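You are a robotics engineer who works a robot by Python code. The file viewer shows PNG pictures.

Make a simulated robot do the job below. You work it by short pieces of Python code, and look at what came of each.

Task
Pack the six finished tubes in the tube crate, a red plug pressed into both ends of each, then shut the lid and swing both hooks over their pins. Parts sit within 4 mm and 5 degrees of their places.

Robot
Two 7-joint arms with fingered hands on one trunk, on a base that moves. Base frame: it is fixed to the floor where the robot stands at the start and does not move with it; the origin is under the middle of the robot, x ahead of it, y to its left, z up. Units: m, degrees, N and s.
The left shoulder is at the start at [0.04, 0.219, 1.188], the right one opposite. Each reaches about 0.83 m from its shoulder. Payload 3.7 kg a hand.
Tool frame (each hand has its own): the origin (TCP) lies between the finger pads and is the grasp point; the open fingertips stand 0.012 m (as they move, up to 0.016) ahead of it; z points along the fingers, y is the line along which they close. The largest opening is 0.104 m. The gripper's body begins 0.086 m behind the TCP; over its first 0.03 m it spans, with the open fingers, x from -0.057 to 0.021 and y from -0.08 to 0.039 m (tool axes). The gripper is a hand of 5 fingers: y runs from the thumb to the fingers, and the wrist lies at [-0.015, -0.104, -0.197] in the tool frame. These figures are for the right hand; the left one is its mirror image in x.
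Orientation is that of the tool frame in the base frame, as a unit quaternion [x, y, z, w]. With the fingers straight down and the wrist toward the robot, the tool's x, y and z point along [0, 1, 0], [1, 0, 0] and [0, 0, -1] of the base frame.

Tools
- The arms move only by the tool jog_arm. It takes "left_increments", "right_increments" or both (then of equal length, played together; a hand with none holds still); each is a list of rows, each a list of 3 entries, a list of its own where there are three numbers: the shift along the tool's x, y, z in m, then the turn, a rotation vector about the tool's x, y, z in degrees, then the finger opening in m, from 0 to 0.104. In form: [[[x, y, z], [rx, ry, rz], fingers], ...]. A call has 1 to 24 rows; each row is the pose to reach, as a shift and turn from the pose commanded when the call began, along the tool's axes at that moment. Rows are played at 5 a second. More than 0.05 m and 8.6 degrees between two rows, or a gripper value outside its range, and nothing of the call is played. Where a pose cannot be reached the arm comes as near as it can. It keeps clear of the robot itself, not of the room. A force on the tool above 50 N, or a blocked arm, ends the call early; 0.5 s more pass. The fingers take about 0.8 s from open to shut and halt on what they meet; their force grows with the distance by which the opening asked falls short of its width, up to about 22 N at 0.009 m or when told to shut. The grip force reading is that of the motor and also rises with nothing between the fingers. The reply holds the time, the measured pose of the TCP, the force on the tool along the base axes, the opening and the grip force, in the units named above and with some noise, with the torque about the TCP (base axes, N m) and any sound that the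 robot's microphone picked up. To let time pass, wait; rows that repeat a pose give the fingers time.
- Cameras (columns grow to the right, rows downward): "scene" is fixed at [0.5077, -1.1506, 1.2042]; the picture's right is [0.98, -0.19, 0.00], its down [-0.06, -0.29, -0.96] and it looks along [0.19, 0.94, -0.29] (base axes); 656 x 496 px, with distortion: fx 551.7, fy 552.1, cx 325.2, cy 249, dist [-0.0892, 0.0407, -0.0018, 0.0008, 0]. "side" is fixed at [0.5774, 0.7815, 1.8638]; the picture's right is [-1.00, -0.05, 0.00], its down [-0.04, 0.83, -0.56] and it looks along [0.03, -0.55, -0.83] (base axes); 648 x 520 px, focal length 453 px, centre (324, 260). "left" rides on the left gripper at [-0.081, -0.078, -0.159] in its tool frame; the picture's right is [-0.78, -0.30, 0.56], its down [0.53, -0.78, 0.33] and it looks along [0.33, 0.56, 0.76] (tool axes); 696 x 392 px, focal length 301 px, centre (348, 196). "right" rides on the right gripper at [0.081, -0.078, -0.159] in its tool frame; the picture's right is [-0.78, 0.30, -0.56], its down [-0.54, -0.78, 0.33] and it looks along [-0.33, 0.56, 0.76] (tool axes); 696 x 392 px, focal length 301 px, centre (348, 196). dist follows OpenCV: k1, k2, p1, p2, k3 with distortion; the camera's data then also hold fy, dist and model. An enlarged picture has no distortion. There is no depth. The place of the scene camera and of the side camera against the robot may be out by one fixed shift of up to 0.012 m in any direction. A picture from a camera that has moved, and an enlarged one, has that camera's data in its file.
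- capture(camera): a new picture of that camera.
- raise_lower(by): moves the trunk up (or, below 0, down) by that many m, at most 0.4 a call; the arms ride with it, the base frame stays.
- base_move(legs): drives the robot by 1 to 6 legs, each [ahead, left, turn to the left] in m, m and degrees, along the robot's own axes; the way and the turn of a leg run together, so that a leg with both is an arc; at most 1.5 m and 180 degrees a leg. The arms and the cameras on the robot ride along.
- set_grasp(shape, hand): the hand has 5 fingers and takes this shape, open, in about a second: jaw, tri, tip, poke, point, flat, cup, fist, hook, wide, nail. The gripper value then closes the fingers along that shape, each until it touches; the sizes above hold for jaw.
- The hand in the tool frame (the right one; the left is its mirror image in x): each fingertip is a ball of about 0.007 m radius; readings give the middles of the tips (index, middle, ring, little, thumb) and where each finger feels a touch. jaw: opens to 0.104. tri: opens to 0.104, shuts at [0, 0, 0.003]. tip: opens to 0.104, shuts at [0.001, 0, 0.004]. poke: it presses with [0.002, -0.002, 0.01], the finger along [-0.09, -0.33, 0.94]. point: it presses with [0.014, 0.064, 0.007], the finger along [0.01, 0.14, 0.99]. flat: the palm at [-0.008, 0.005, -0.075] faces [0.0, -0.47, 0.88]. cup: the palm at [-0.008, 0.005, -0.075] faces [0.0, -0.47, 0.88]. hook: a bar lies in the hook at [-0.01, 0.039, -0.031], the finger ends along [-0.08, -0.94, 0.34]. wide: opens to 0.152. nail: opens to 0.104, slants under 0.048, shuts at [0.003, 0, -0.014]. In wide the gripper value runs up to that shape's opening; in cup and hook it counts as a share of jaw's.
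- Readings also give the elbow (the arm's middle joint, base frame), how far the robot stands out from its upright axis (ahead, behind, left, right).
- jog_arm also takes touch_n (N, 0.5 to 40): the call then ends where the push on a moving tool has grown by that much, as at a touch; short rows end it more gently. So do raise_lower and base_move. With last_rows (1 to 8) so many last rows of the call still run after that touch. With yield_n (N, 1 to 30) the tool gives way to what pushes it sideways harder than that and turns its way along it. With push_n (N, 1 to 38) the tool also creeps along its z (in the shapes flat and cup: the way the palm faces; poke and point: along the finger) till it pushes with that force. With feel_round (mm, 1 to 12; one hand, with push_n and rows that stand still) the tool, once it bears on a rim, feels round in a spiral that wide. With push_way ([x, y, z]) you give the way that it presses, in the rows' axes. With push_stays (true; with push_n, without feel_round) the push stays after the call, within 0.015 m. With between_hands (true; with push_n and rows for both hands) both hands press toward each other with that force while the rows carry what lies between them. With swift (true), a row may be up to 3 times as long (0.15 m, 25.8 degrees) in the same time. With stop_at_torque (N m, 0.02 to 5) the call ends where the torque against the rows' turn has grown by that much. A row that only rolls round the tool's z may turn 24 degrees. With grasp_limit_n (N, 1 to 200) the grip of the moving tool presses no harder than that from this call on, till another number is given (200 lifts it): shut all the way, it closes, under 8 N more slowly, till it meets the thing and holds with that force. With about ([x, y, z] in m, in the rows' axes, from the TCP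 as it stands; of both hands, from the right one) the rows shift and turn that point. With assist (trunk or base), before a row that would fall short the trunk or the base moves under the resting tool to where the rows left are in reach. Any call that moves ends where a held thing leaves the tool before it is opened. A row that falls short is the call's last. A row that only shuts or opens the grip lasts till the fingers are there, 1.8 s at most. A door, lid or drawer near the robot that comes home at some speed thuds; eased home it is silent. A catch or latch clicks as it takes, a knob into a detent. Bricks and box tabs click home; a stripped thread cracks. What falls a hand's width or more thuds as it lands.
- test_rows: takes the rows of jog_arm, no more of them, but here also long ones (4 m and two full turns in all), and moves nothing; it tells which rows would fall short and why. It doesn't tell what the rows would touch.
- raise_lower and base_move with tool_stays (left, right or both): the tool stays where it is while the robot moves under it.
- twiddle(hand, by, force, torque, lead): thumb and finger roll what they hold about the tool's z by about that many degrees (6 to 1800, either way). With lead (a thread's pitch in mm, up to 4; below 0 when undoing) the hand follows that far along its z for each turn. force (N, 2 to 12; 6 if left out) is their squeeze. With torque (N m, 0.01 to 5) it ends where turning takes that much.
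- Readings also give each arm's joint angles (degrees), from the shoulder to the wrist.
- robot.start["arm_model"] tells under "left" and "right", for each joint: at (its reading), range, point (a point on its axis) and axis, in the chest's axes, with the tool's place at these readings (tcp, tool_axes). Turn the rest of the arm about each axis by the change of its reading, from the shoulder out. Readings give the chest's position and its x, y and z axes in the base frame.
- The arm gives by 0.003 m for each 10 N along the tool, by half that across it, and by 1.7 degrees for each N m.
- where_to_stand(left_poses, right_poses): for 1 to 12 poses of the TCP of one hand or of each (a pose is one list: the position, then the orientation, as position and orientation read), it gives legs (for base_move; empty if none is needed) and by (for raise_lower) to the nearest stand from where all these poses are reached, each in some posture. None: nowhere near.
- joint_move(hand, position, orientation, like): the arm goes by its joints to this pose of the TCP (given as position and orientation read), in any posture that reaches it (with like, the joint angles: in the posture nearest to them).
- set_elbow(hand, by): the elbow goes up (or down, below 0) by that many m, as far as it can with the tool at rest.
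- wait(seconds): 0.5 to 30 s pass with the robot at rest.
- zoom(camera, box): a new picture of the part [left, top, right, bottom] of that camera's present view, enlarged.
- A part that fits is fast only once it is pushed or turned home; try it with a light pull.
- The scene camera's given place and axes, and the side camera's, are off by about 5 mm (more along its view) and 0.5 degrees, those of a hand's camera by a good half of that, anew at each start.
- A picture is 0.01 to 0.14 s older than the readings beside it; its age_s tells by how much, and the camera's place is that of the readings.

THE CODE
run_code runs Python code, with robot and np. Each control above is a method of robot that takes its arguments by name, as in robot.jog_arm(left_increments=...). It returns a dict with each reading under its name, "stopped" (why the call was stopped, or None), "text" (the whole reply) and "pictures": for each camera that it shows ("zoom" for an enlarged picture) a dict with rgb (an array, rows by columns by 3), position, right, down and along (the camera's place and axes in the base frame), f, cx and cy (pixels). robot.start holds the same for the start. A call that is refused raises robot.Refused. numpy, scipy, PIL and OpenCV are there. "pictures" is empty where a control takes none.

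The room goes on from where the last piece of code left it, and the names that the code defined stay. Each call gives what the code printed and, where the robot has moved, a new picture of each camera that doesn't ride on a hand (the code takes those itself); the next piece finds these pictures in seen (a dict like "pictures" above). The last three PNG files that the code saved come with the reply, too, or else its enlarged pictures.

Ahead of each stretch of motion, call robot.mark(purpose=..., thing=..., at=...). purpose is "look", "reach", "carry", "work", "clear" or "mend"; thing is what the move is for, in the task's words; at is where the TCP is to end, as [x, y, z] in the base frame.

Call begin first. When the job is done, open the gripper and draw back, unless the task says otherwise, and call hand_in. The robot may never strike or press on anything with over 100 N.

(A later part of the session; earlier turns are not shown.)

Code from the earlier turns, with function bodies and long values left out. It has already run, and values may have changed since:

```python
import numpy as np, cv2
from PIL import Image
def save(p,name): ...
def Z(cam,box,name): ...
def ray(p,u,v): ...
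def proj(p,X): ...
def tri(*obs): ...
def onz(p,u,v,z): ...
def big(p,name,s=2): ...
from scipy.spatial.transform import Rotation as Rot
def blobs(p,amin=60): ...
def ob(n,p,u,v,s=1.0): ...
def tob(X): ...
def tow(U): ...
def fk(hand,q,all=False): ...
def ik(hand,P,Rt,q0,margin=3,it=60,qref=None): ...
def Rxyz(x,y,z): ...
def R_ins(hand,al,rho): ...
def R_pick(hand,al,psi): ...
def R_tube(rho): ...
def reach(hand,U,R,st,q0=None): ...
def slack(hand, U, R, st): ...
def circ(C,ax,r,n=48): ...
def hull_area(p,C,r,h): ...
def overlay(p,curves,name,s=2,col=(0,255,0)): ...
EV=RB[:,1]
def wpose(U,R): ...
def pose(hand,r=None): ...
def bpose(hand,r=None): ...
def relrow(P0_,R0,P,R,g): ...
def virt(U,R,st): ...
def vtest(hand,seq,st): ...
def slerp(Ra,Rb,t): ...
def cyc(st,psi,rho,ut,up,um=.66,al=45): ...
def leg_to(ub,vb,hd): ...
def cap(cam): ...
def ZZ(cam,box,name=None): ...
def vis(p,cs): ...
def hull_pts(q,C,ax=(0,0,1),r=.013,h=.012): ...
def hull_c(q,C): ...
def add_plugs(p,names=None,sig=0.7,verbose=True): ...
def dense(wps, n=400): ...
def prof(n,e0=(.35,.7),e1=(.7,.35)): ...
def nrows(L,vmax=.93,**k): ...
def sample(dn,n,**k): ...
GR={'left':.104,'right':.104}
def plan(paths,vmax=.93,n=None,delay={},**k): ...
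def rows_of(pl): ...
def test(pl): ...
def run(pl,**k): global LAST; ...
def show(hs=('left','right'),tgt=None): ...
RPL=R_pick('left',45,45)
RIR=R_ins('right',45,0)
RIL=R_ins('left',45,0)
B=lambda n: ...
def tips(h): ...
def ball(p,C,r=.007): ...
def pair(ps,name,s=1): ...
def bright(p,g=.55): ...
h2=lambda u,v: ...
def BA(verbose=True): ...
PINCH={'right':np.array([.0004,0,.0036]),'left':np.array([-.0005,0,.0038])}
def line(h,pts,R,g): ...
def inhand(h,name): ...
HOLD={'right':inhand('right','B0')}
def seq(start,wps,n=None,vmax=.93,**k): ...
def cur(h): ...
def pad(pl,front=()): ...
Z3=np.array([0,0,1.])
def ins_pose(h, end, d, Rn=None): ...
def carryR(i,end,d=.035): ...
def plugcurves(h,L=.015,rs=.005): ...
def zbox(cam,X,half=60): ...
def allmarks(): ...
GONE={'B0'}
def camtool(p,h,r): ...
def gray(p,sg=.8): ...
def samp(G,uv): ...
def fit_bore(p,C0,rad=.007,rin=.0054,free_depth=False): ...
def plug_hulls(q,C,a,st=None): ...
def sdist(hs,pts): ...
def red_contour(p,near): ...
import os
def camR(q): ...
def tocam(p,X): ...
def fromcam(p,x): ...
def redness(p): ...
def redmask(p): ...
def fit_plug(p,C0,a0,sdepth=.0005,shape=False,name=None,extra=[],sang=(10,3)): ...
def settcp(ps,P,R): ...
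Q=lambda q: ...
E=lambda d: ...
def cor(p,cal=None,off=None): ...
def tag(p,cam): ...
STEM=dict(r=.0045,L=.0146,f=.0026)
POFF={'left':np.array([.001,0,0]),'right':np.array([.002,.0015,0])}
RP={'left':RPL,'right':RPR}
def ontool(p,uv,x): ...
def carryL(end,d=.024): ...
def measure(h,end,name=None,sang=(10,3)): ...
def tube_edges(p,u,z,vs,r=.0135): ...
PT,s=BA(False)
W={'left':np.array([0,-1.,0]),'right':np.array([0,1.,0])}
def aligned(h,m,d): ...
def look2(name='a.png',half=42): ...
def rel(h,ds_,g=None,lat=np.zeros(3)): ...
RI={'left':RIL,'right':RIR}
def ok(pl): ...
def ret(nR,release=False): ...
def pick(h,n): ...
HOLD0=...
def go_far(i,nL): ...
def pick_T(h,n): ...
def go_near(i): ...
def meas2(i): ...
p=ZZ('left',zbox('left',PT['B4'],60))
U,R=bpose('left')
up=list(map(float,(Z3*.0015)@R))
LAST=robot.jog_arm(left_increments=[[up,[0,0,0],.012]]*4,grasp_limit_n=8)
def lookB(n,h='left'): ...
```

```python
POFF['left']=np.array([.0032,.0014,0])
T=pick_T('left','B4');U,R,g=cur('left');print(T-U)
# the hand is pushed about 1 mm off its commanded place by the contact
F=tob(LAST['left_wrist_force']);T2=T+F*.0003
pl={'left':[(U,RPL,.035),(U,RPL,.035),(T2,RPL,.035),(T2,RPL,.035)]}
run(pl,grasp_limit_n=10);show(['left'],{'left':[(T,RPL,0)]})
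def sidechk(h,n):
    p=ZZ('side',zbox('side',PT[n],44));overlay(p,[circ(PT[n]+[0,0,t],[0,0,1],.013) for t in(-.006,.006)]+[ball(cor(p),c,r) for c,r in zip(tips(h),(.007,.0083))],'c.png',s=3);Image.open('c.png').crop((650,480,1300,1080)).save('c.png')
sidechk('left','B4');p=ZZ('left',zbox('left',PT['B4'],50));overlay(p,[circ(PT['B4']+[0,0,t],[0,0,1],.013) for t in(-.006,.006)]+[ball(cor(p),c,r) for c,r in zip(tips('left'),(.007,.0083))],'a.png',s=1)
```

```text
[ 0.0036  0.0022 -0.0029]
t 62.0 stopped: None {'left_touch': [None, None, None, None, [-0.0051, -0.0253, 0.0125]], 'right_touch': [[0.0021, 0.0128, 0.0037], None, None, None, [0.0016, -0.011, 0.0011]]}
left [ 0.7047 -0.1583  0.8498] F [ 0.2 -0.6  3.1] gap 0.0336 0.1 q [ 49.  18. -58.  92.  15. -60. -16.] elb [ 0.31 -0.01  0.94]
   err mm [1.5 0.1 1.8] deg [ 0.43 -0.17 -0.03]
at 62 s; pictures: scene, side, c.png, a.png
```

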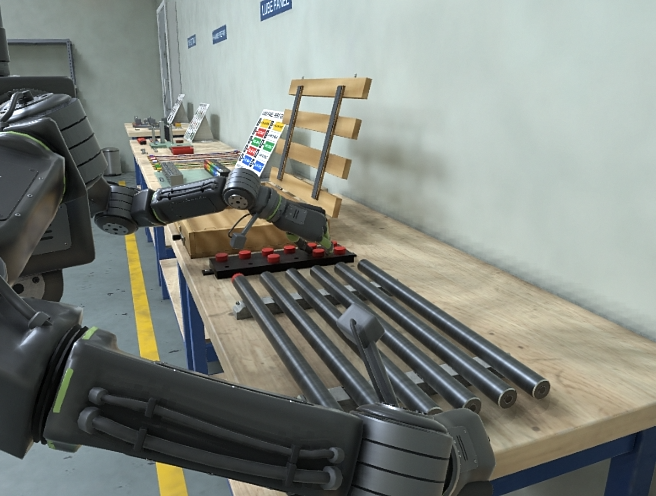

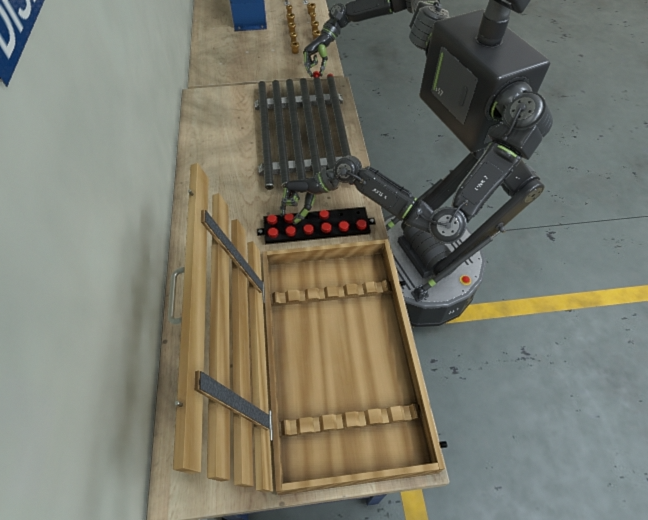

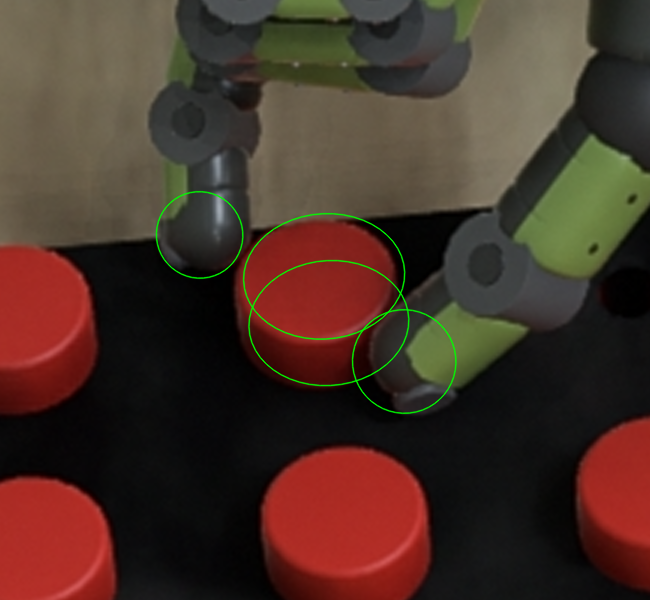

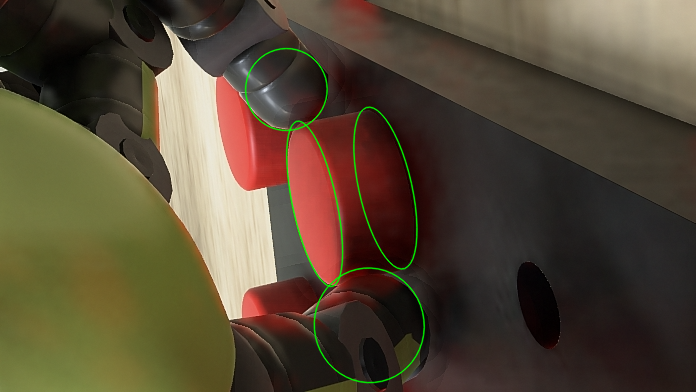

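```python
POFF['left']=np.array([.0028,.0013,0])
def pick_T(h,n):
    T=B(n)+POFF[h]-RP[h]@PINCH[h];T[2]=.8493 if h=='right' else .8497;return T
U,R,g=cur('left');T=U+[-.0022,0,.0008]
run({'left':[(T,RPL,.031),(T,RPL,.012)]},grasp_limit_n=10);show(['left']);print(LAST['left_fingertips'][::4])
def goodgrip(h):
    t=LAST.get(h+'_touch');f=np.array(LAST[h+'_fingertips'])
    return t is not None and t[0] is not None and t[4] is not None and .018<LAST[h+'_finger_gap']<.027 and abs(f[0,0]-f[4,0])<.0045 and np.linalg.norm(LAST[h+'_wrist_force'])<5
sidechk('left','B4')
print(goodgrip('left'))
if goodgrip('left') and go_near(1):
    M=meas2(1)
    q=ZZ('scene',zbox('scene',PT['N1'],42));m=M['left'];overlay(q,[circ(tow(m['C']+m['a']*t),tow(m['a']),.013) for t in(-.006,.006)]+[circ(tow([.552,-.2805,.848]),EV,.0133)],'b.png',s=3);Image.open('b.png').crop((600,400,1300,1000)).save('b.png')
```

```text
t 63.1 stopped: None {'left_touch': [[0.0, 0.0132, 0.0042], None, None, None, [-0.0005, -0.014, 0.0044]], 'right_touch': [[0.0027, 0.0132, 0.0033], None, None, None, [0.0019, -0.0116, 0.001]]}
left [ 0.7019 -0.158   0.8492] F [ 0.7 -0.7  0.9] gap 0.0256 5.2 q [ 48.  18. -58.  92.  15. -60. -16.] elb [ 0.3  -0.    0.94]
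[[0.0001, 0.0189, 0.0043], [-0.0005, -0.0181, 0.002]]
True
17 ['every row is in reach']
t 67.0 stopped: None {'left_touch': [[-0.0015, 0.0128, 0.0041], None, None, None, [-0.0001, -0.0114, 0.0038]], 'right_touch': [[0.0017, 0.013, 0.0027], None, None, None, [0.003, -0.0114, 0.0006]]}
left [ 0.5528 -0.2445  0.8502] F [ 0.1  0.2 -0.1] gap 0.0231 4.8 q [ 18.  15. -21. 110.  51. -72.  30.] elb [ 0.19 -0.05  0.85]
   err mm [-0.3  0.5 -1.1] deg [ 0.21  0.06 -0.13]
right [ 0.5518 -0.8266  0.8447] F [-0.6 -0.3 -0.4] gap 0.0226 22.3 q [ 108.  123. -124.   84.  143.  -54.  -32.] elb [ 0.19 -0.88  1.08]
left bore [ 0.5528 -0.2798  0.8485] 0.0053 0.49 head [ 0.5532 -0.2503  0.8477] axis [-0.014  -0.9997 -0.0211] tip-bore mm [ 0.1  9.  -1.3] {'inl': 0.82, 'rms': 0.44, 'x': array([-0.51,  0.16, -0.17, -1.02, -0.63])}
right bore [ 0.5532 -0.7868  0.8463] 0.0053 0.46 head [ 0.5521 -0.8205  0.8434] axis [-0.0173  0.9998  0.0053] tip-bore mm [ -1.5 -13.2  -2.8] {'inl': 0.79, 'rms': 0.44, 'x': array([-0.34,  1.2 , -0.1 ,  0.76,  0.41])}
at 67 s; pictures: scene, side, c.png, a.png, b.png
```

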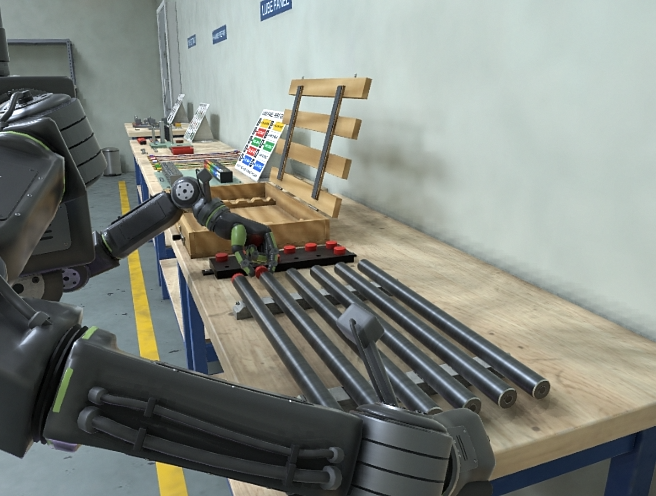

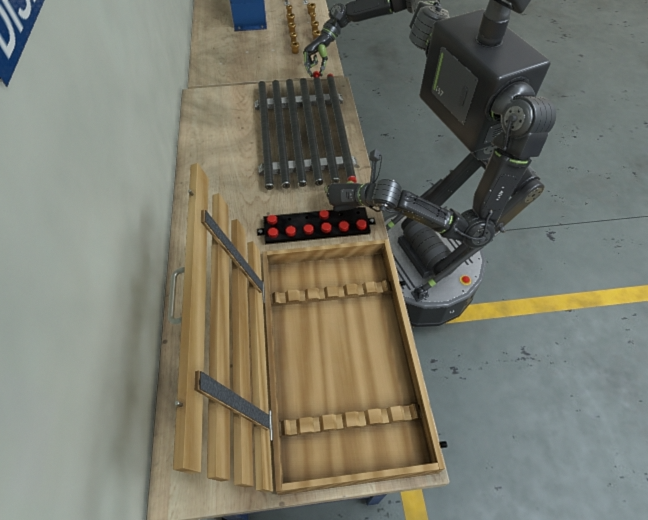

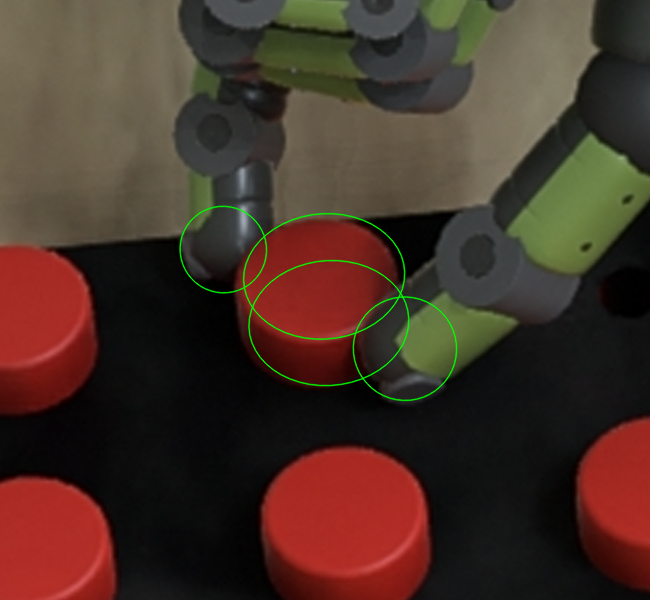

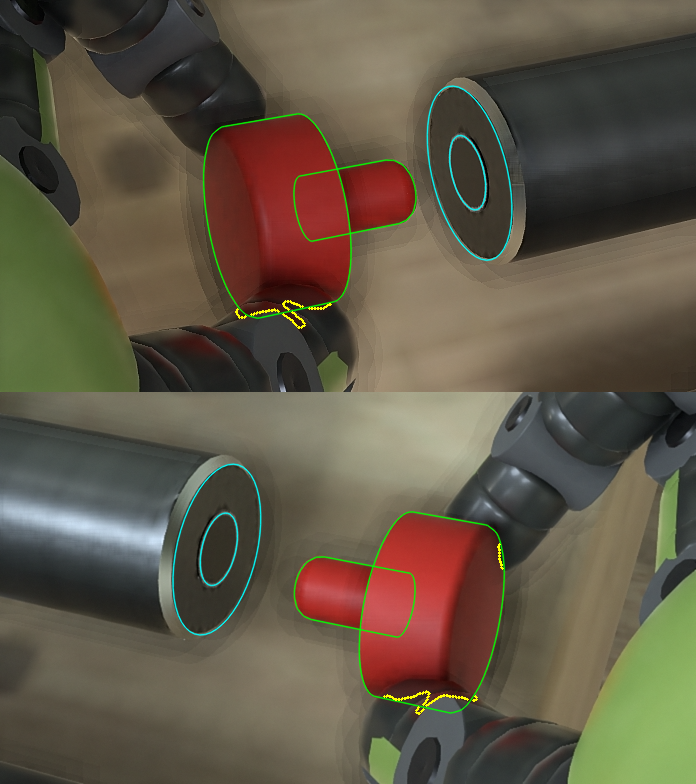

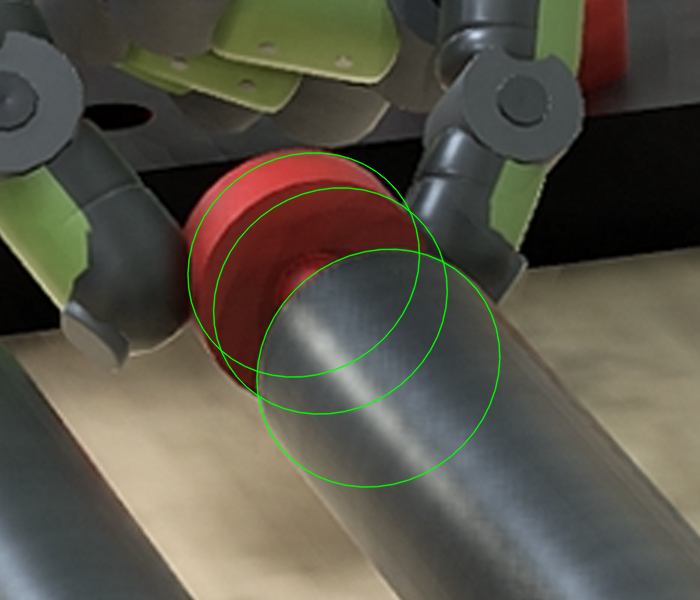

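```python
def aligned(h,m,d):
    c,s_=m['hold'];U,R=bpose(h);a=R@s_;ax=np.cross(a,W[h])*[.6,0,.9];R2_=Rot.from_rotvec(ax).as_matrix()@R
    tip=c+s_*(.006+STEM['L']*.7)
    return m['bore']-W[h]*(d-STEM['L']*.7)-R2_@tip,R2_
def feed(M,dz={'left':-.0007,'right':0}):
    pl={}
    for h in M:
        d0=float((M[h]['bore']-M[h]['C'])@W[h]-.006)
        ds_=[max(d0-.002,.020),max(d0-.005,.019),.0175,.0155,.0135,.0115,.0095,.008,.0065,.005]
        pl[h]=[(aligned(h,M[h],d)[0]+Z3*dz[h],aligned(h,M[h],d)[1],GR[h]) for d in ds_]
    robot.mark(purpose='work',thing='red plugs into the tube ends',at=list(tow(pl['left'][-1][0])))
    run(pl,touch_n=6,grasp_limit_n=12);show(tgt=pl);return look2()
ps=feed(M)
```

```text
t 69.3 stopped: None {'left_touch': [[-0.0009, 0.0137, 0.0038], None, None, None, [0.0014, -0.0107, 0.0036]], 'right_touch': [[0.0005, 0.0114, 0.0028], None, None, None, [0.0007, -0.0127, 0.0017]]}
left [ 0.5531 -0.2612  0.8513] F [ 0.4  4.2 -0.9] gap 0.0217 11.7 q [ 17.  13. -23. 112.  48. -71.  32.] elb [ 0.19 -0.06  0.84]
   err mm [0.7 1.8 0.9] deg [ 0.16 -0.27  0.2 ]
right [ 0.5552 -0.8064  0.8485] F [ 0.1 -3.6 -0.8] gap 0.0239 11.4 q [ 106.  124. -123.   90.  142.  -49.  -28.] elb [ 0.18 -0.88  1.08]
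   err mm [ 2.4 -2.6  0.9] deg [ 0.12 -0.01 -0.35]
at 69 s; pictures: scene, side, a.png
```

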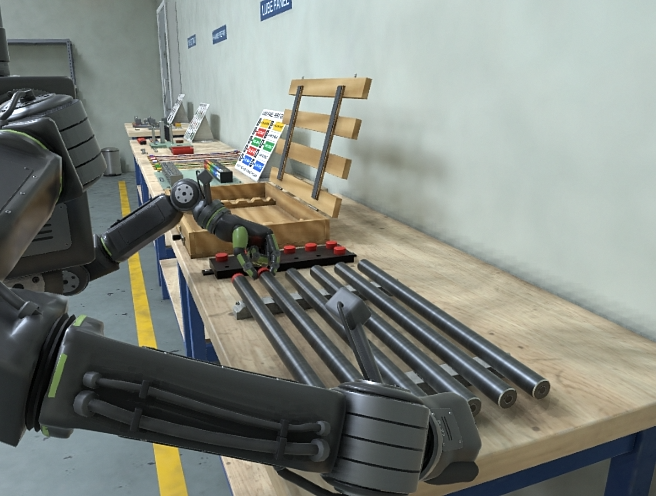

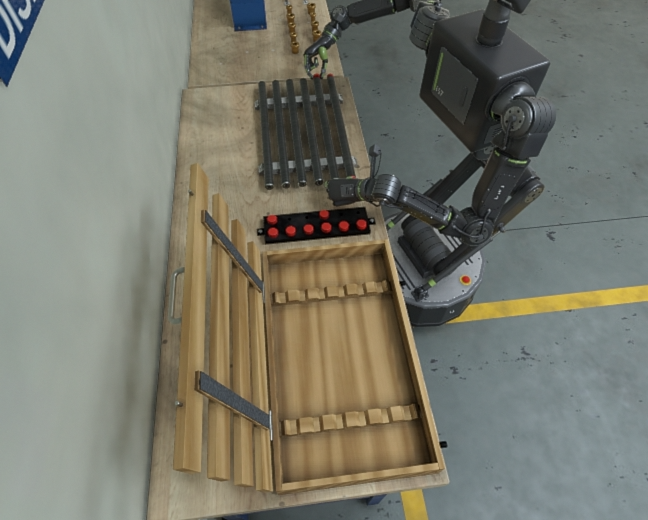

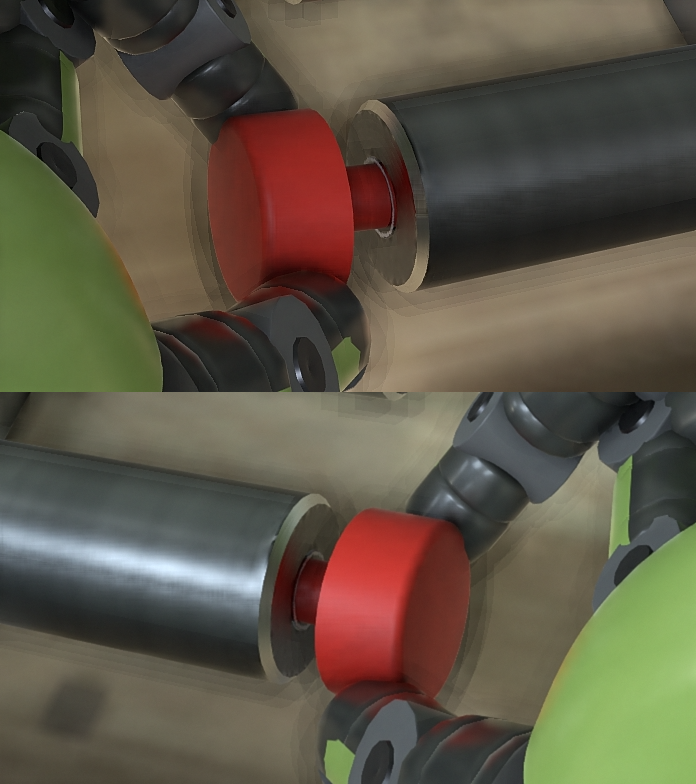

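```python
def behind():
    pl={};ends={}
    for h in ('left','right'):
        U,R,g=cur(h);w=W[h];lat=np.array([-.0015,0,-.0007])
        pl[h]=[(U+w*.001,R,g),(U+w*.001,R,.033),(U-w*.003,R,.033),(U-w*.011,R,.033),(U-w*.017+lat,RI[h],.028),(U-w*.017+lat,RI[h],.014),(U-w*.017+lat,RI[h],.002)]
        ends[h]=U+lat
    run(pl,grasp_limit_n=12);show(tgt=pl);print(LAST['left_fingertips'][::4],LAST['right_fingertips'][::4]);return ends
def press(ends,force=19):
    pl={}
    ds_=[-.013,-.010,-.008,-.006,-.004,-.002,0,.0015,.003,.0045,.006,.0075,.009,.0105,.012,.0135]
    for h in ('left','right'): pl[h]=[(ends[h]+W[h]*d,RI[h],.002) for d in ds_]
    run(pl,touch_n=force);show(tgt=pl);print(LAST['left_fingertips'][::4],LAST['right_fingertips'][::4])
ends=behind();ps=look2('b.png')
```

```text
t 73.2 stopped: None {}
left [ 0.5508 -0.2464  0.8493] F [-0.3  0.4 -0.1] gap 0.0 12.2 q [ 18.  15. -21. 111.  51. -72.  30.] elb [ 0.19 -0.05  0.84]
   err mm [-0.8 -2.2 -1.3] deg [-0.46  0.33  0.39]
right [ 0.5521 -0.8206  0.8481] F [ 1.3  0.3 -0.1] gap 0.0 12.2 q [ 107.  123. -123.   86.  142.  -53.  -30.] elb [ 0.19 -0.88  1.08]
   err mm [-1.7  2.7  0.3] deg [-0.17 -0.    0.16]
[[-0.002, 0.0054, 0.0049], [0.0, -0.0048, 0.0025]] [[0.0014, 0.0048, 0.0045], [0.0008, -0.0065, 0.0032]]
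at 73 s; pictures: scene, side, b.png
```

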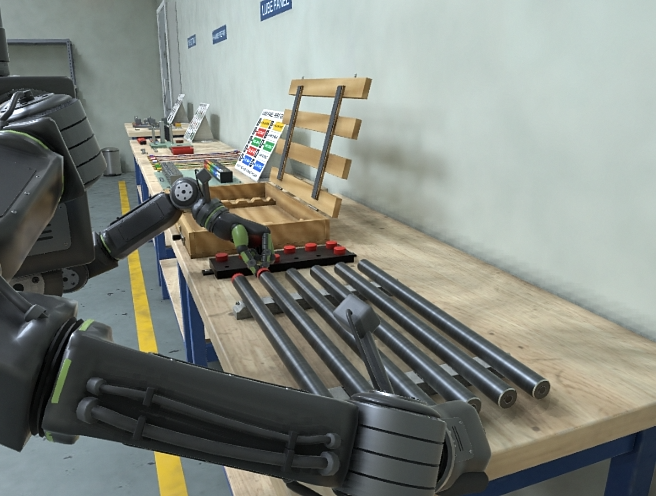

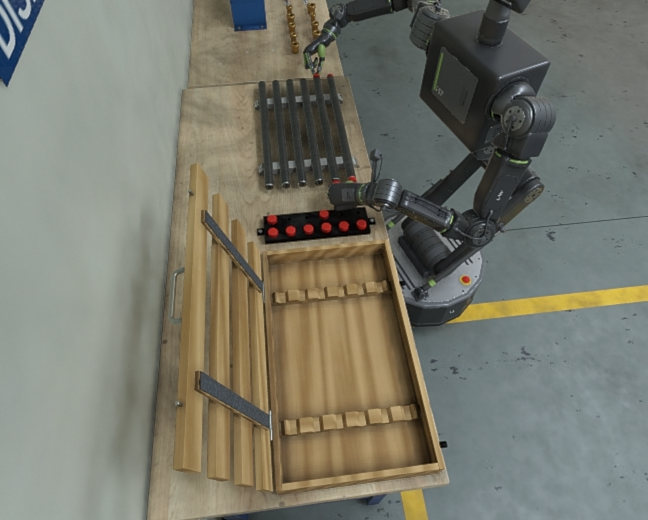

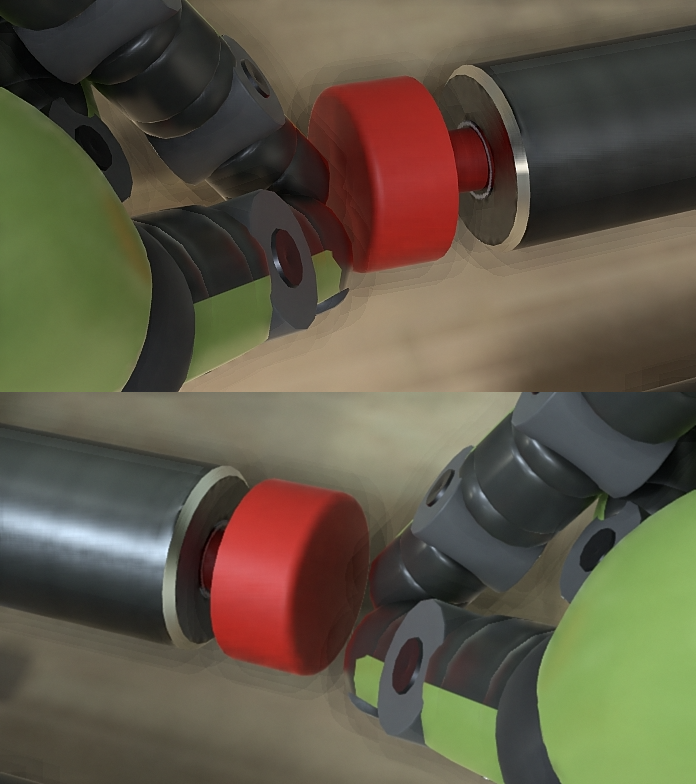

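```python
ends['left']+=[.0007,0,0]
press(ends);ps=look2()
```

```text
t 75.4 stopped: stopped in row 9 (left hand): the force on the tool changed by as much as was asked; the commanded pose now lies on the row's line, as far along as the tool got {'heard': 'snap'}
left [ 0.5535 -0.2497  0.8525] F [ 0.1  2.9 -0.5] gap 0.0 11.7 q [ 18.  14. -22. 111.  50. -72.  30.] elb [ 0.2  -0.05  0.85]
   err mm [ 1.3 25.   1.9] deg [ 0.4   0.16 -0.27]
right [ 0.554  -0.8153  0.8467] F [-0.7 -0.1  0.7] gap 0.0 12.4 q [ 107.  124. -123.   88.  142.  -51.  -30.] elb [ 0.18 -0.88  1.08]
   err mm [  0.3 -22.4  -1.1] deg [-0.22 -0.14 -0.35]
[[-0.0047, -0.0039, 0.0012], [0.0044, 0.0033, -0.0003]] [[0.0049, 0.003, 0.0035], [-0.0039, -0.0024, 0.002]]
at 75 s; pictures: scene, side, a.png
```

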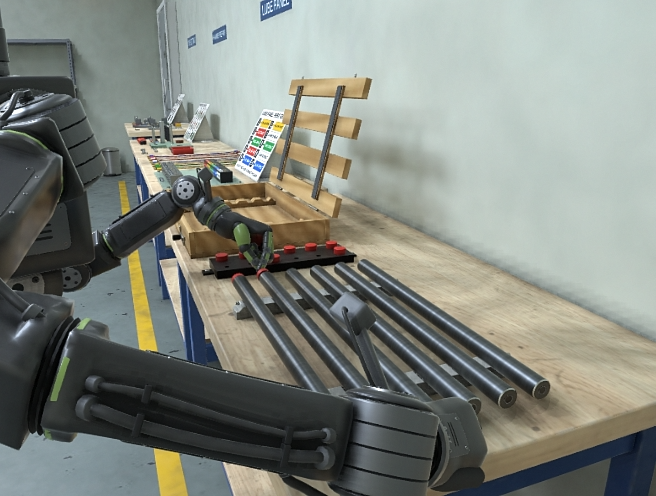

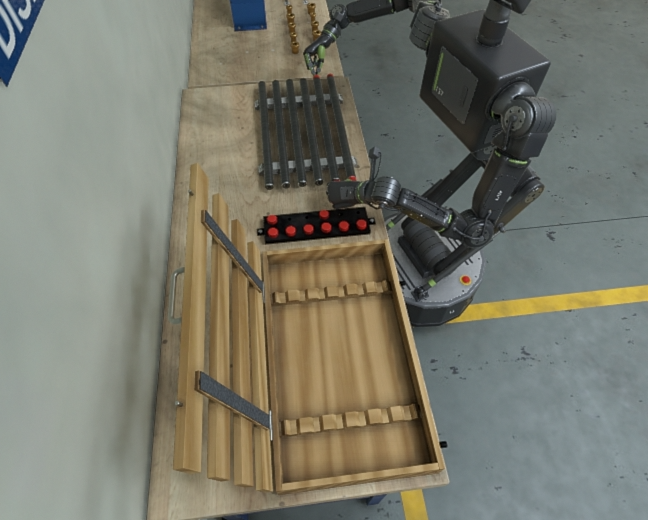

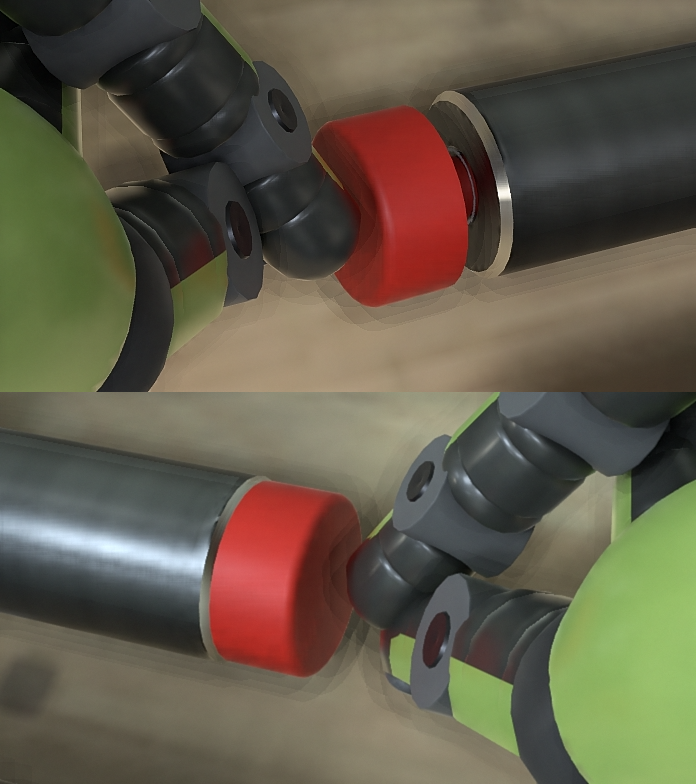

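```python
robot.mark(purpose='mend',thing='red plug',at=list(tow([.557,-.256,.846])))
def idx(h):
    U,R=bpose(h);return U+R@np.array(LAST[h+'_fingertips'][0])
U,R,g=cur('left');bore=M['left']['bore'];d=np.array([bore[0],idx('left')[1]+.0045,bore[2]-.0007])-idx('left');print(d)
pl={'left':[(U+[0,.004,0],RIL,.002),(U+d,RIL,.002),(U+d,RIL,.002)]};run(pl);show(['left'],pl);print(LAST['left_fingertips'][::4],idx('left'),idx('right'))
ps=look2()
```

```text
[ 0.0032  0.0045 -0.0072]
t 76.2 stopped: None {}
left [ 0.5557 -0.2474  0.8443] F [-0.2  0.8  0. ] gap 0.0 12.4 q [ 18.  14. -22. 109.  51. -70.  29.] elb [ 0.19 -0.05  0.85]
   err mm [-1.1 -2.2 -1. ] deg [-0.27 -0.07 -0.32]
[[-0.0047, -0.0039, 0.0012], [0.0048, 0.0043, -0.0002]] [ 0.5517 -0.2515  0.8468] [ 0.5574 -0.81    0.8497]
at 76 s; pictures: scene, side, a.png
```

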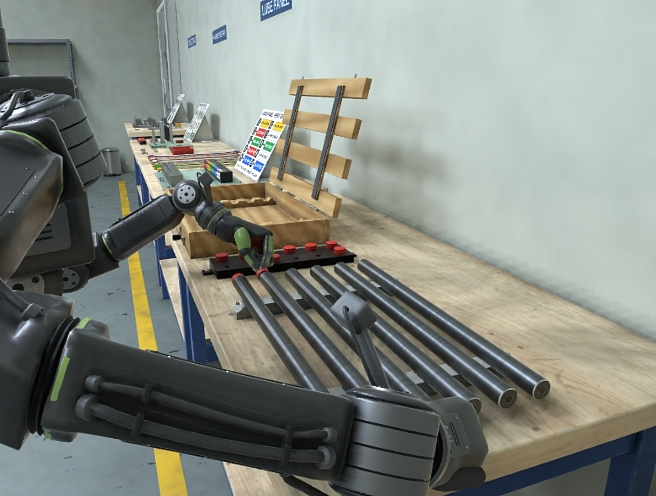

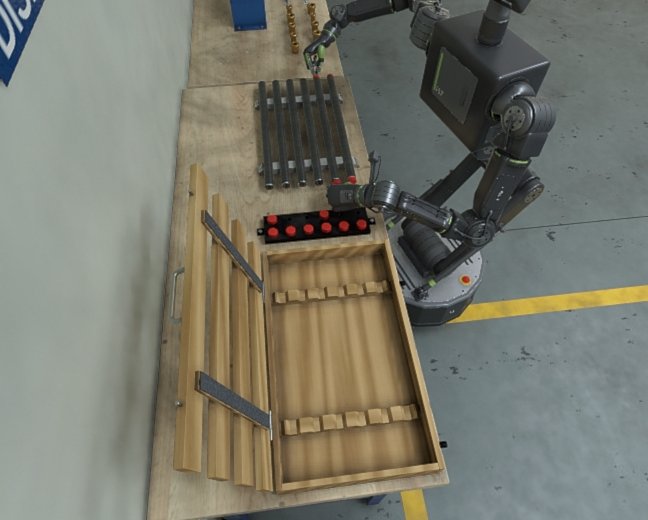

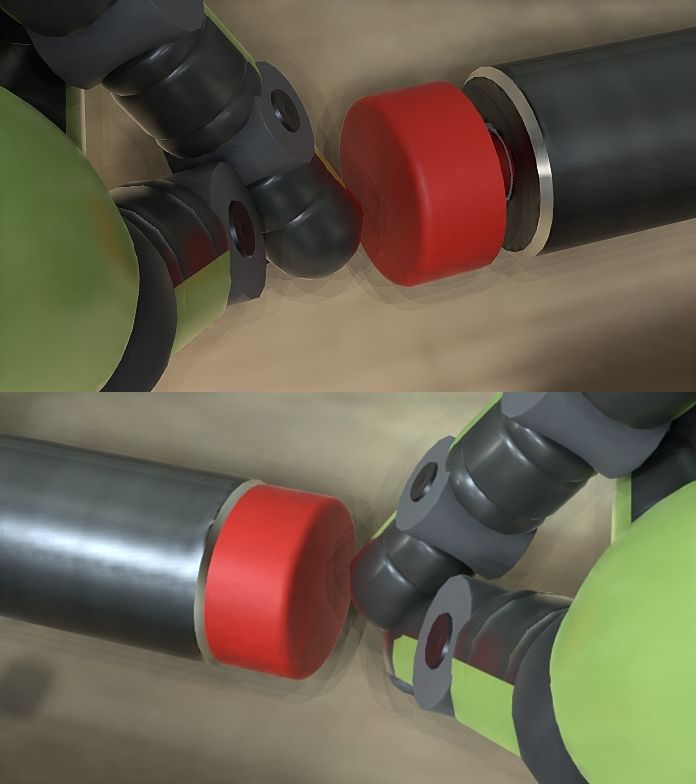

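```python
robot.mark(purpose='work',thing='red plug into the tube end',at=list(tow([.558,-.257,.8455])))
dl=[0,.002,.004,.006,.008,.0095,.011,.0125,.014,.0155,.017,.0185,.020,.0215];dr=[0,.0005,.001,.002,.003,.004,.005,.006,.007,.008,.009,.010,.0115,.013]
pl={'left':[(bpose('left')[0]+[.0022,0,.0008]+W['left']*d,RIL,.002) for d in dl],'right':[(bpose('right')[0]+[-.001,0,-.001]+W['right']*d,RIR,.002) for d in dr]}
run(pl,touch_n=19);show(tgt=pl);print(LAST['left_fingertips'][::4],idx('left'),idx('right'));ps=look2()
```

```text
t 79.5 stopped: stopped in row 14 (left hand): the force on the tool changed by as much as was asked; the commanded pose now lies on the row's line, as far along as the tool got {'heard': 'snap'}
left [ 0.5585 -0.2562  0.847 ] F [ 0.4  2.7 -0.3] gap 0.0 12.3 q [ 18.  13. -23. 109.  48. -70.  30.] elb [ 0.19 -0.06  0.84]
   err mm [ 0.6 12.7  1.9] deg [ 0.32 -0.04  0.52]
right [ 0.5532 -0.8131  0.8473] F [-0.4 -1.5  0.8] gap 0.0 12.0 q [ 107.  124. -124.   88.  142.  -52.  -29.] elb [ 0.18 -0.88  1.08]
   err mm [ -0.1 -10.4  -0.5] deg [ 0.2   0.09 -0.14]
[[-0.005, -0.0056, 0.0013], [0.0048, 0.0043, -0.0002]] [ 0.5529 -0.2607  0.8496] [ 0.5552 -0.8074  0.8472]
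at 80 s; pictures: scene, side, a.png
```

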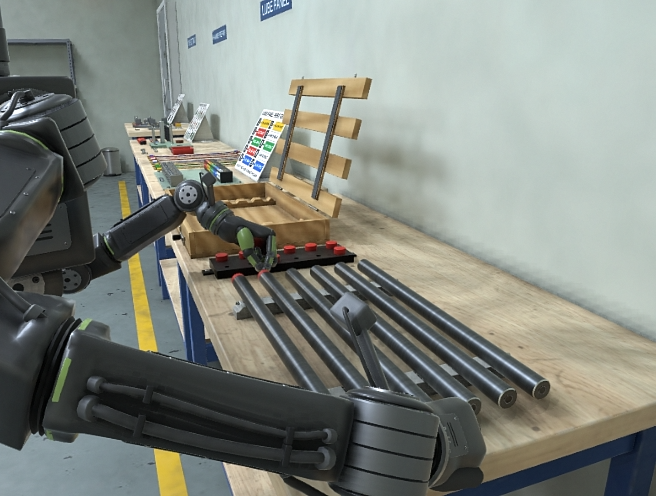

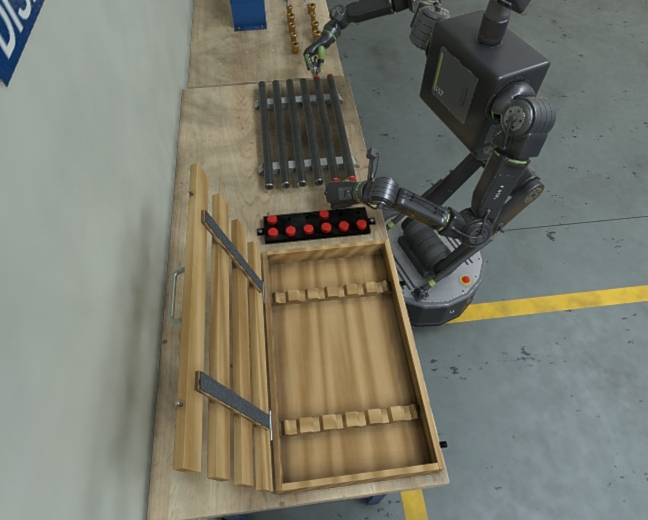

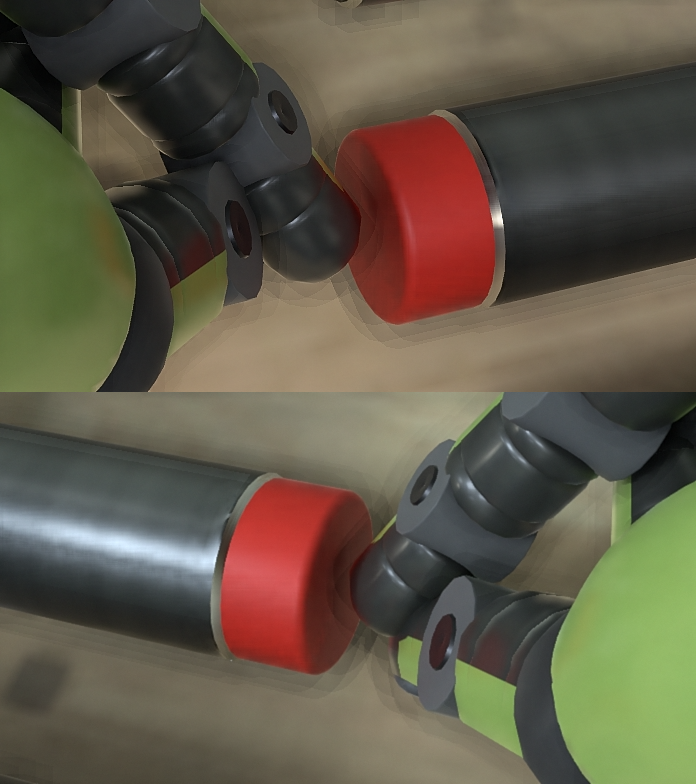

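```python
def pick(h,n):
    T=pick_T(h,n);U,R,g=cur(h);dz=U[2]-T[2];g=.0355 if h=='right' else .0345
    robot.mark(purpose='reach',thing='red plug',at=list(tow(T)))
    pl={h:[(T+Z3*dz*.7,RP[h],g),(T+Z3*dz*.35,RP[h],g),(T+Z3*.003,RP[h],g),(T,RP[h],g),(T,RP[h],.012)]}
    run(pl,grasp_limit_n=11);show([h],pl);print(LAST[h+'_fingertips'][::4]);GONE.add(n)
    return goodgrip(h)
def back(nR,release=False):
    pl=ret(nR,release)
    for h in pl: pl[h]=[(U,R,.0355 if g>.032 else g) for U,R,g in pl[h]]
    if not(ok(pl) and len(pl['right'])<=24): return False
    robot.mark(purpose='reach',thing='red plug',at=list(tow(pick_T('right',nR))))
    run(pl);show(tgt=pl);return LAST['stopped'] is None
if back('B2') and pick('right','B2') and go_far(2,'B5'):
    p=ZZ('left',zbox('left',PT['B5'],70));overlay(p,vis(p,allmarks())+[ball(cor(p),c,r) for c,r in zip(tips('left'),(.007,.0083))],'a.png',s=1)
    mR=measure('right','F2','b.png')
```

```text
20 ['every row is in reach']
t 84.6 stopped: None {}
left [0.6612 0.07   0.9876] F [-0.5  0.2  0. ] gap 0.036 0.0 q [ 53.  41. -32.  95.  51. -66. -48.] elb [0.24 0.1  1.  ]
   err mm [ 1.2  0.  -2.4] deg [-0.31 -0.09 -0.23]
right [ 0.5952 -0.1549  0.8798] F [ 0.8 -0.2  0.1] gap 0.0345 0.2 q [  85.    4. -104.  100.   25.  -82.   42.] elb [ 0.54 -0.48  1.1 ]
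   err mm [-6.4  1.8  0.5] deg [ 0.06 -0.23  0.27]
t 86.8 stopped: None {'right_touch': [[0.0015, 0.013, 0.004], None, None, None, [-0.0005, -0.0134, 0.0033]]}
right [ 0.6024 -0.1573  0.8486] F [-0.9 -0.3  0.4] gap 0.0249 4.9 q [  82.    4. -106.   98.   22.  -79.   43.] elb [ 0.54 -0.48  1.08]
   err mm [ 0.8 -0.6 -0.7] deg [-0.04 -0.2   0.22]
[[0.0, 0.0172, 0.0025], [-0.0008, -0.0187, 0.0021]]
21 ['every row is in reach']
t 92.1 stopped: None {'right_touch': [[0.0012, 0.013, 0.0042], None, None, None, [0.0, -0.0126, 0.0036]]}
left [ 0.7527 -0.1581  0.8774] F [ 1.1 -0.8  0. ] gap 0.036 0.1 q [ 51.   9. -50.  80.  17. -59. -27.] elb [ 0.33 -0.04  0.95]
   err mm [ 0.   0.2 -0.3] deg [ 0.04  0.02 -0.21]
right [ 0.6045 -0.8276  0.8476] F [ 0.1  0.2 -0.3] gap 0.0193 5.0 q [ 110.  114. -128.   77.  148.  -52.  -32.] elb [ 0.24 -0.89  1.09]
   err mm [ 0.   0.2 -0.6] deg [ 0.    0.65 -0.19]
right bore [ 0.6048 -0.7873  0.8463] 0.0053 0.49 head [ 0.6041 -0.8224  0.8452] axis [ 0.0127  0.9999 -0.0095] tip-bore mm [ -0.5 -14.5  -1.3] {'inl': 0.83, 'rms': 0.62, 'x': array([-1.11, -0.15,  0.25, -0.27, -0.72])}
at 92 s; pictures: scene, side, a.png, b.png
```

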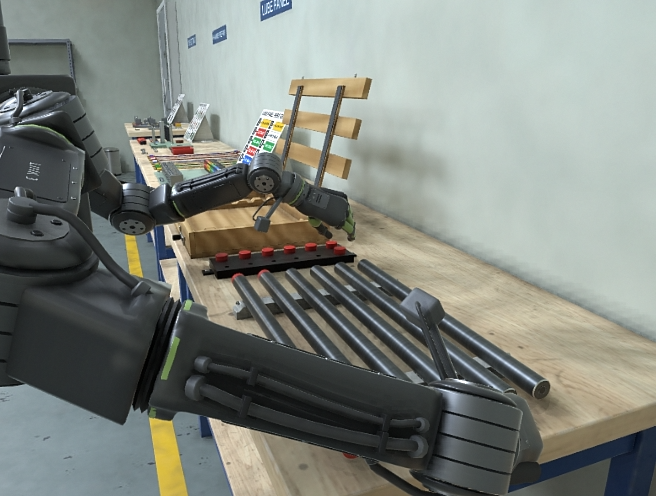

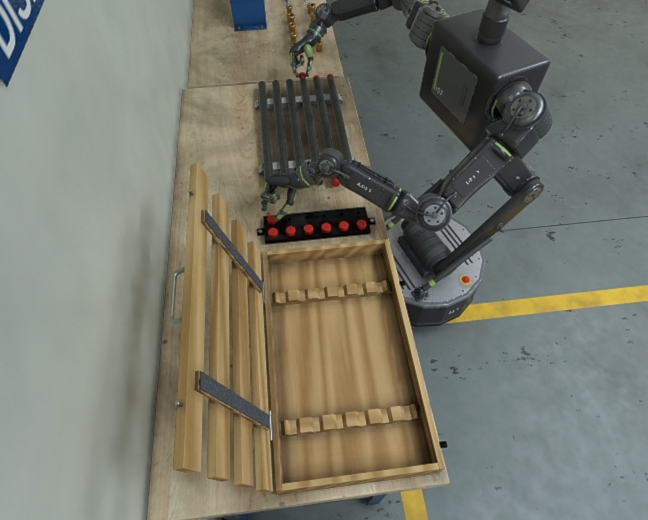

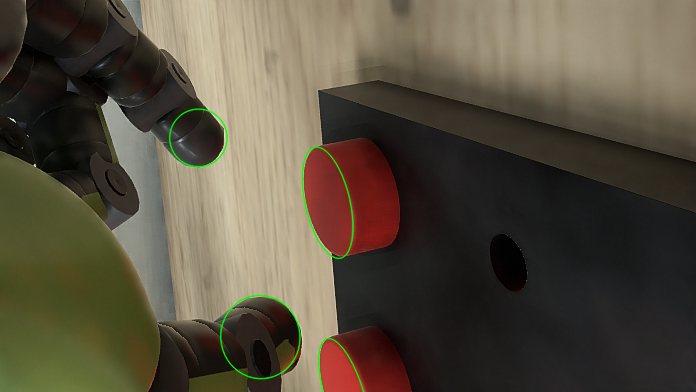

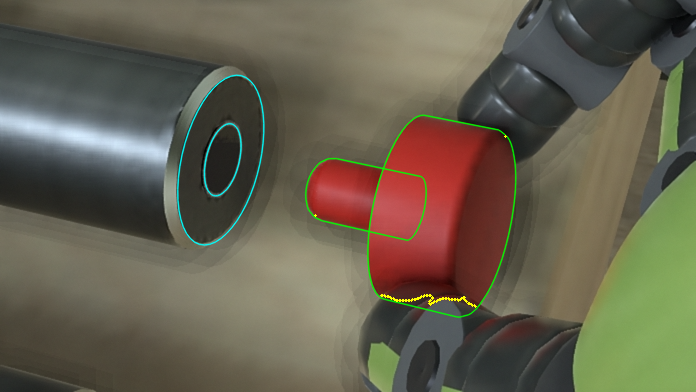

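```python
def scenechk(i,m):
    q=ZZ('scene',zbox('scene',PT[f'N{i}'],42));overlay(q,[circ(tow(m['C']+m['a']*t),tow(m['a']),.013) for t in(-.006,.006)]+[circ(tow([.502+.05*i,-.2805,.848]),EV,.0133)],'b.png',s=3);Image.open('b.png').crop((600,400,1300,1000)).save('b.png')
if pick('left','B5') and go_near(2):
    M=meas2(2);scenechk(2,M['left'])
```

```text
t 94.1 stopped: None {'left_touch': [[-0.0009, 0.0134, 0.0045], None, None, None, [0.0005, -0.0119, 0.0027]], 'right_touch': [[0.0004, 0.013, 0.0036], None, None, None, [0.0004, -0.0129, 0.0034]]}
left [ 0.7528 -0.158   0.8483] F [-0.   0.4  0.2] gap 0.0229 5.3 q [ 49.   9. -50.  78.  15. -55. -27.] elb [ 0.33 -0.05  0.94]
   err mm [ 0.   0.3 -1.4] deg [ 0.25  0.04 -0.08]
[[-0.001, 0.0178, 0.0044], [0.0003, -0.019, 0.0023]]
17 ['every row is in reach']
t 97.9 stopped: None {'left_touch': [[-0.0007, 0.013, 0.0045], None, None, None, [-0.0003, -0.0121, 0.0026]], 'right_touch': [[0.0012, 0.0123, 0.0037], None, None, None, [-0.0001, -0.0129, 0.0037]]}
left [ 0.6026 -0.2471  0.8506] F [ 0.2  0.1 -0.6] gap 0.0209 11.0 q [ 26.  13. -25.  99.  53. -68.  28.] elb [ 0.23 -0.05  0.87]
   err mm [-0.5 -2.2 -0.7] deg [-0.59  0.05 -0.1 ]
right [ 0.6047 -0.8277  0.8488] F [-0.1 -1.  -1.7] gap 0.0222 5.6 q [ 110.  114. -128.   77.  148.  -52.  -32.] elb [ 0.24 -0.89  1.09]
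left bore [ 0.6018 -0.2789  0.8485] 0.0053 0.48 head [ 0.6031 -0.2532  0.8483] axis [-0.0153 -0.9991 -0.04  ] tip-bore mm [ 1.   5.1 -1. ] {'inl': 0.73, 'rms': 0.53, 'x': array([-0.68,  0.32, -0.21, -1.9 , -2.31])}
right bore [ 0.6054 -0.7875  0.8463] 0.0053 0.49 head [ 0.604  -0.8229  0.8462] axis [-0.0034  1.     -0.0081] tip-bore mm [ -1.4 -14.8  -0.3] {'inl': 0.84, 'rms': 0.48, 'x': array([-1.37, -0.49,  0.21,  0.55, -0.27])}
at 98 s; pictures: scene, side, a.png, b.png
```

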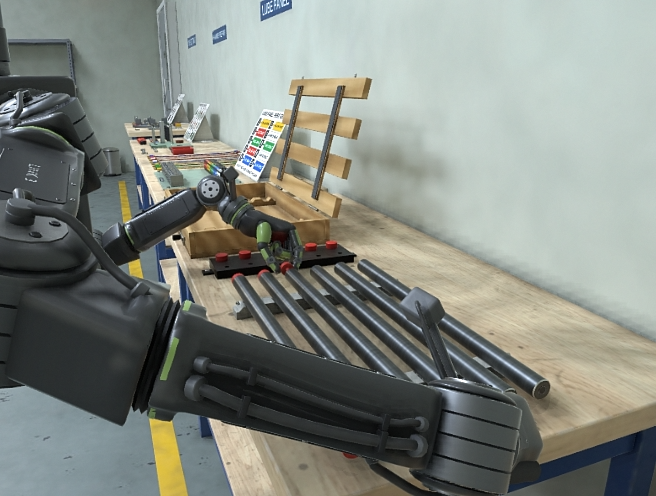

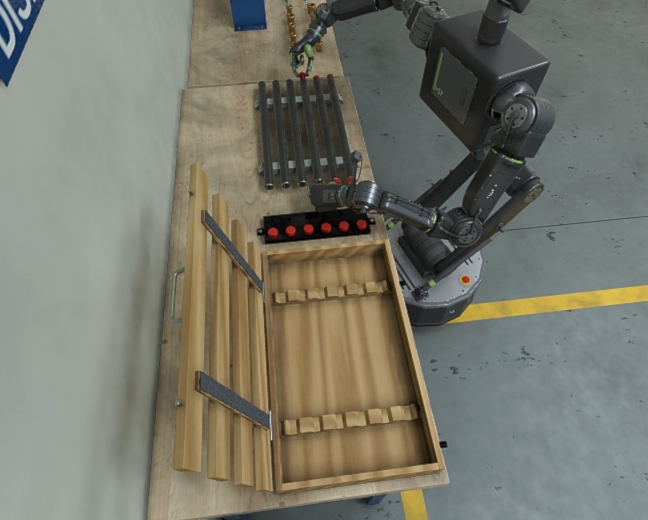

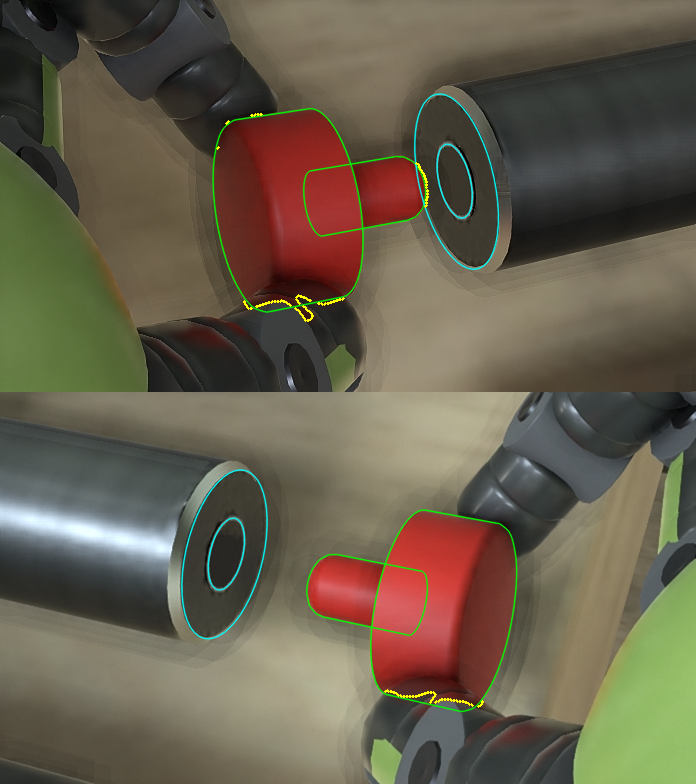

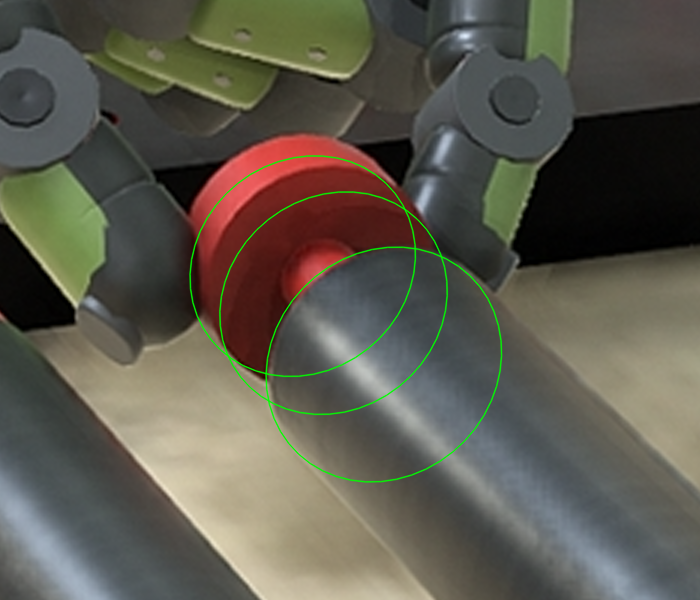

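```python
FREF={i:B(f'F{i}') for i in range(6)}
def refine(h,i,m):
    cam='scene' if h=='left' else 'side';ref=np.array([.502+.05*i,-.2805,.848]) if h=='left' else FREF[i]
    sh=ref-m['bore']
    q=ZZ(cam,zbox(cam,tow(ref-W[h]*.02),42 if cam=='scene' else 44))
    Cs,as_,info=fit_plug(q,tow(m['C']+sh),tow(m['a']),sdepth=.0003,sang=(1,1),name='t.png',extra=[circ(tow(ref),EV,.0133)])
    o1=tob(cor(m['p'])['position']);d1=m['C']-o1;d1/=np.linalg.norm(d1)
    o2=tob(cor(q)['position'])-sh;d2=tob(Cs)-sh-o2;d2/=np.linalg.norm(d2)
    t=np.linalg.lstsq(np.c_[d1,-d2],o2-o1,rcond=None)[0];X1=o1+d1*t[0];X2=o2+d2*t[1]
    dlt=X1-m['C'];print(h,'depth shift mm',(dlt*1000).round(1),'miss',round(np.linalg.norm(X1-X2)*1000,1),info['inl'],'-> tip-bore',((m['tip']+dlt-m['bore'])*1000).round(1))
    im=np.array(Image.open('t.png'));os.remove('t.png');H_,W_=im.shape[:2]
    return dlt,np.linalg.norm(X1-X2),cv2.resize(im[H_//2-90:H_//2+90,W_//2-110:W_//2+110],None,fx=2,fy=2,interpolation=cv2.INTER_CUBIC)
def refine2(i,M):
    o={h:refine(h,i,M[h]) for h in M};Image.fromarray(np.concatenate([o[h][2] for h in o],1)).save('b.png');return o
o=refine2(2,M)
```

```text
left depth shift mm [-1.8  1.4  4. ] miss 0.0 0.6 -> tip-bore [-0.8  6.6  3. ]
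right depth shift mm [ 0.2  0.2 -0.5] miss 0.6 0.73 -> tip-bore [ -1.2 -14.6  -0.8]
at 98 s; pictures: b.png
```

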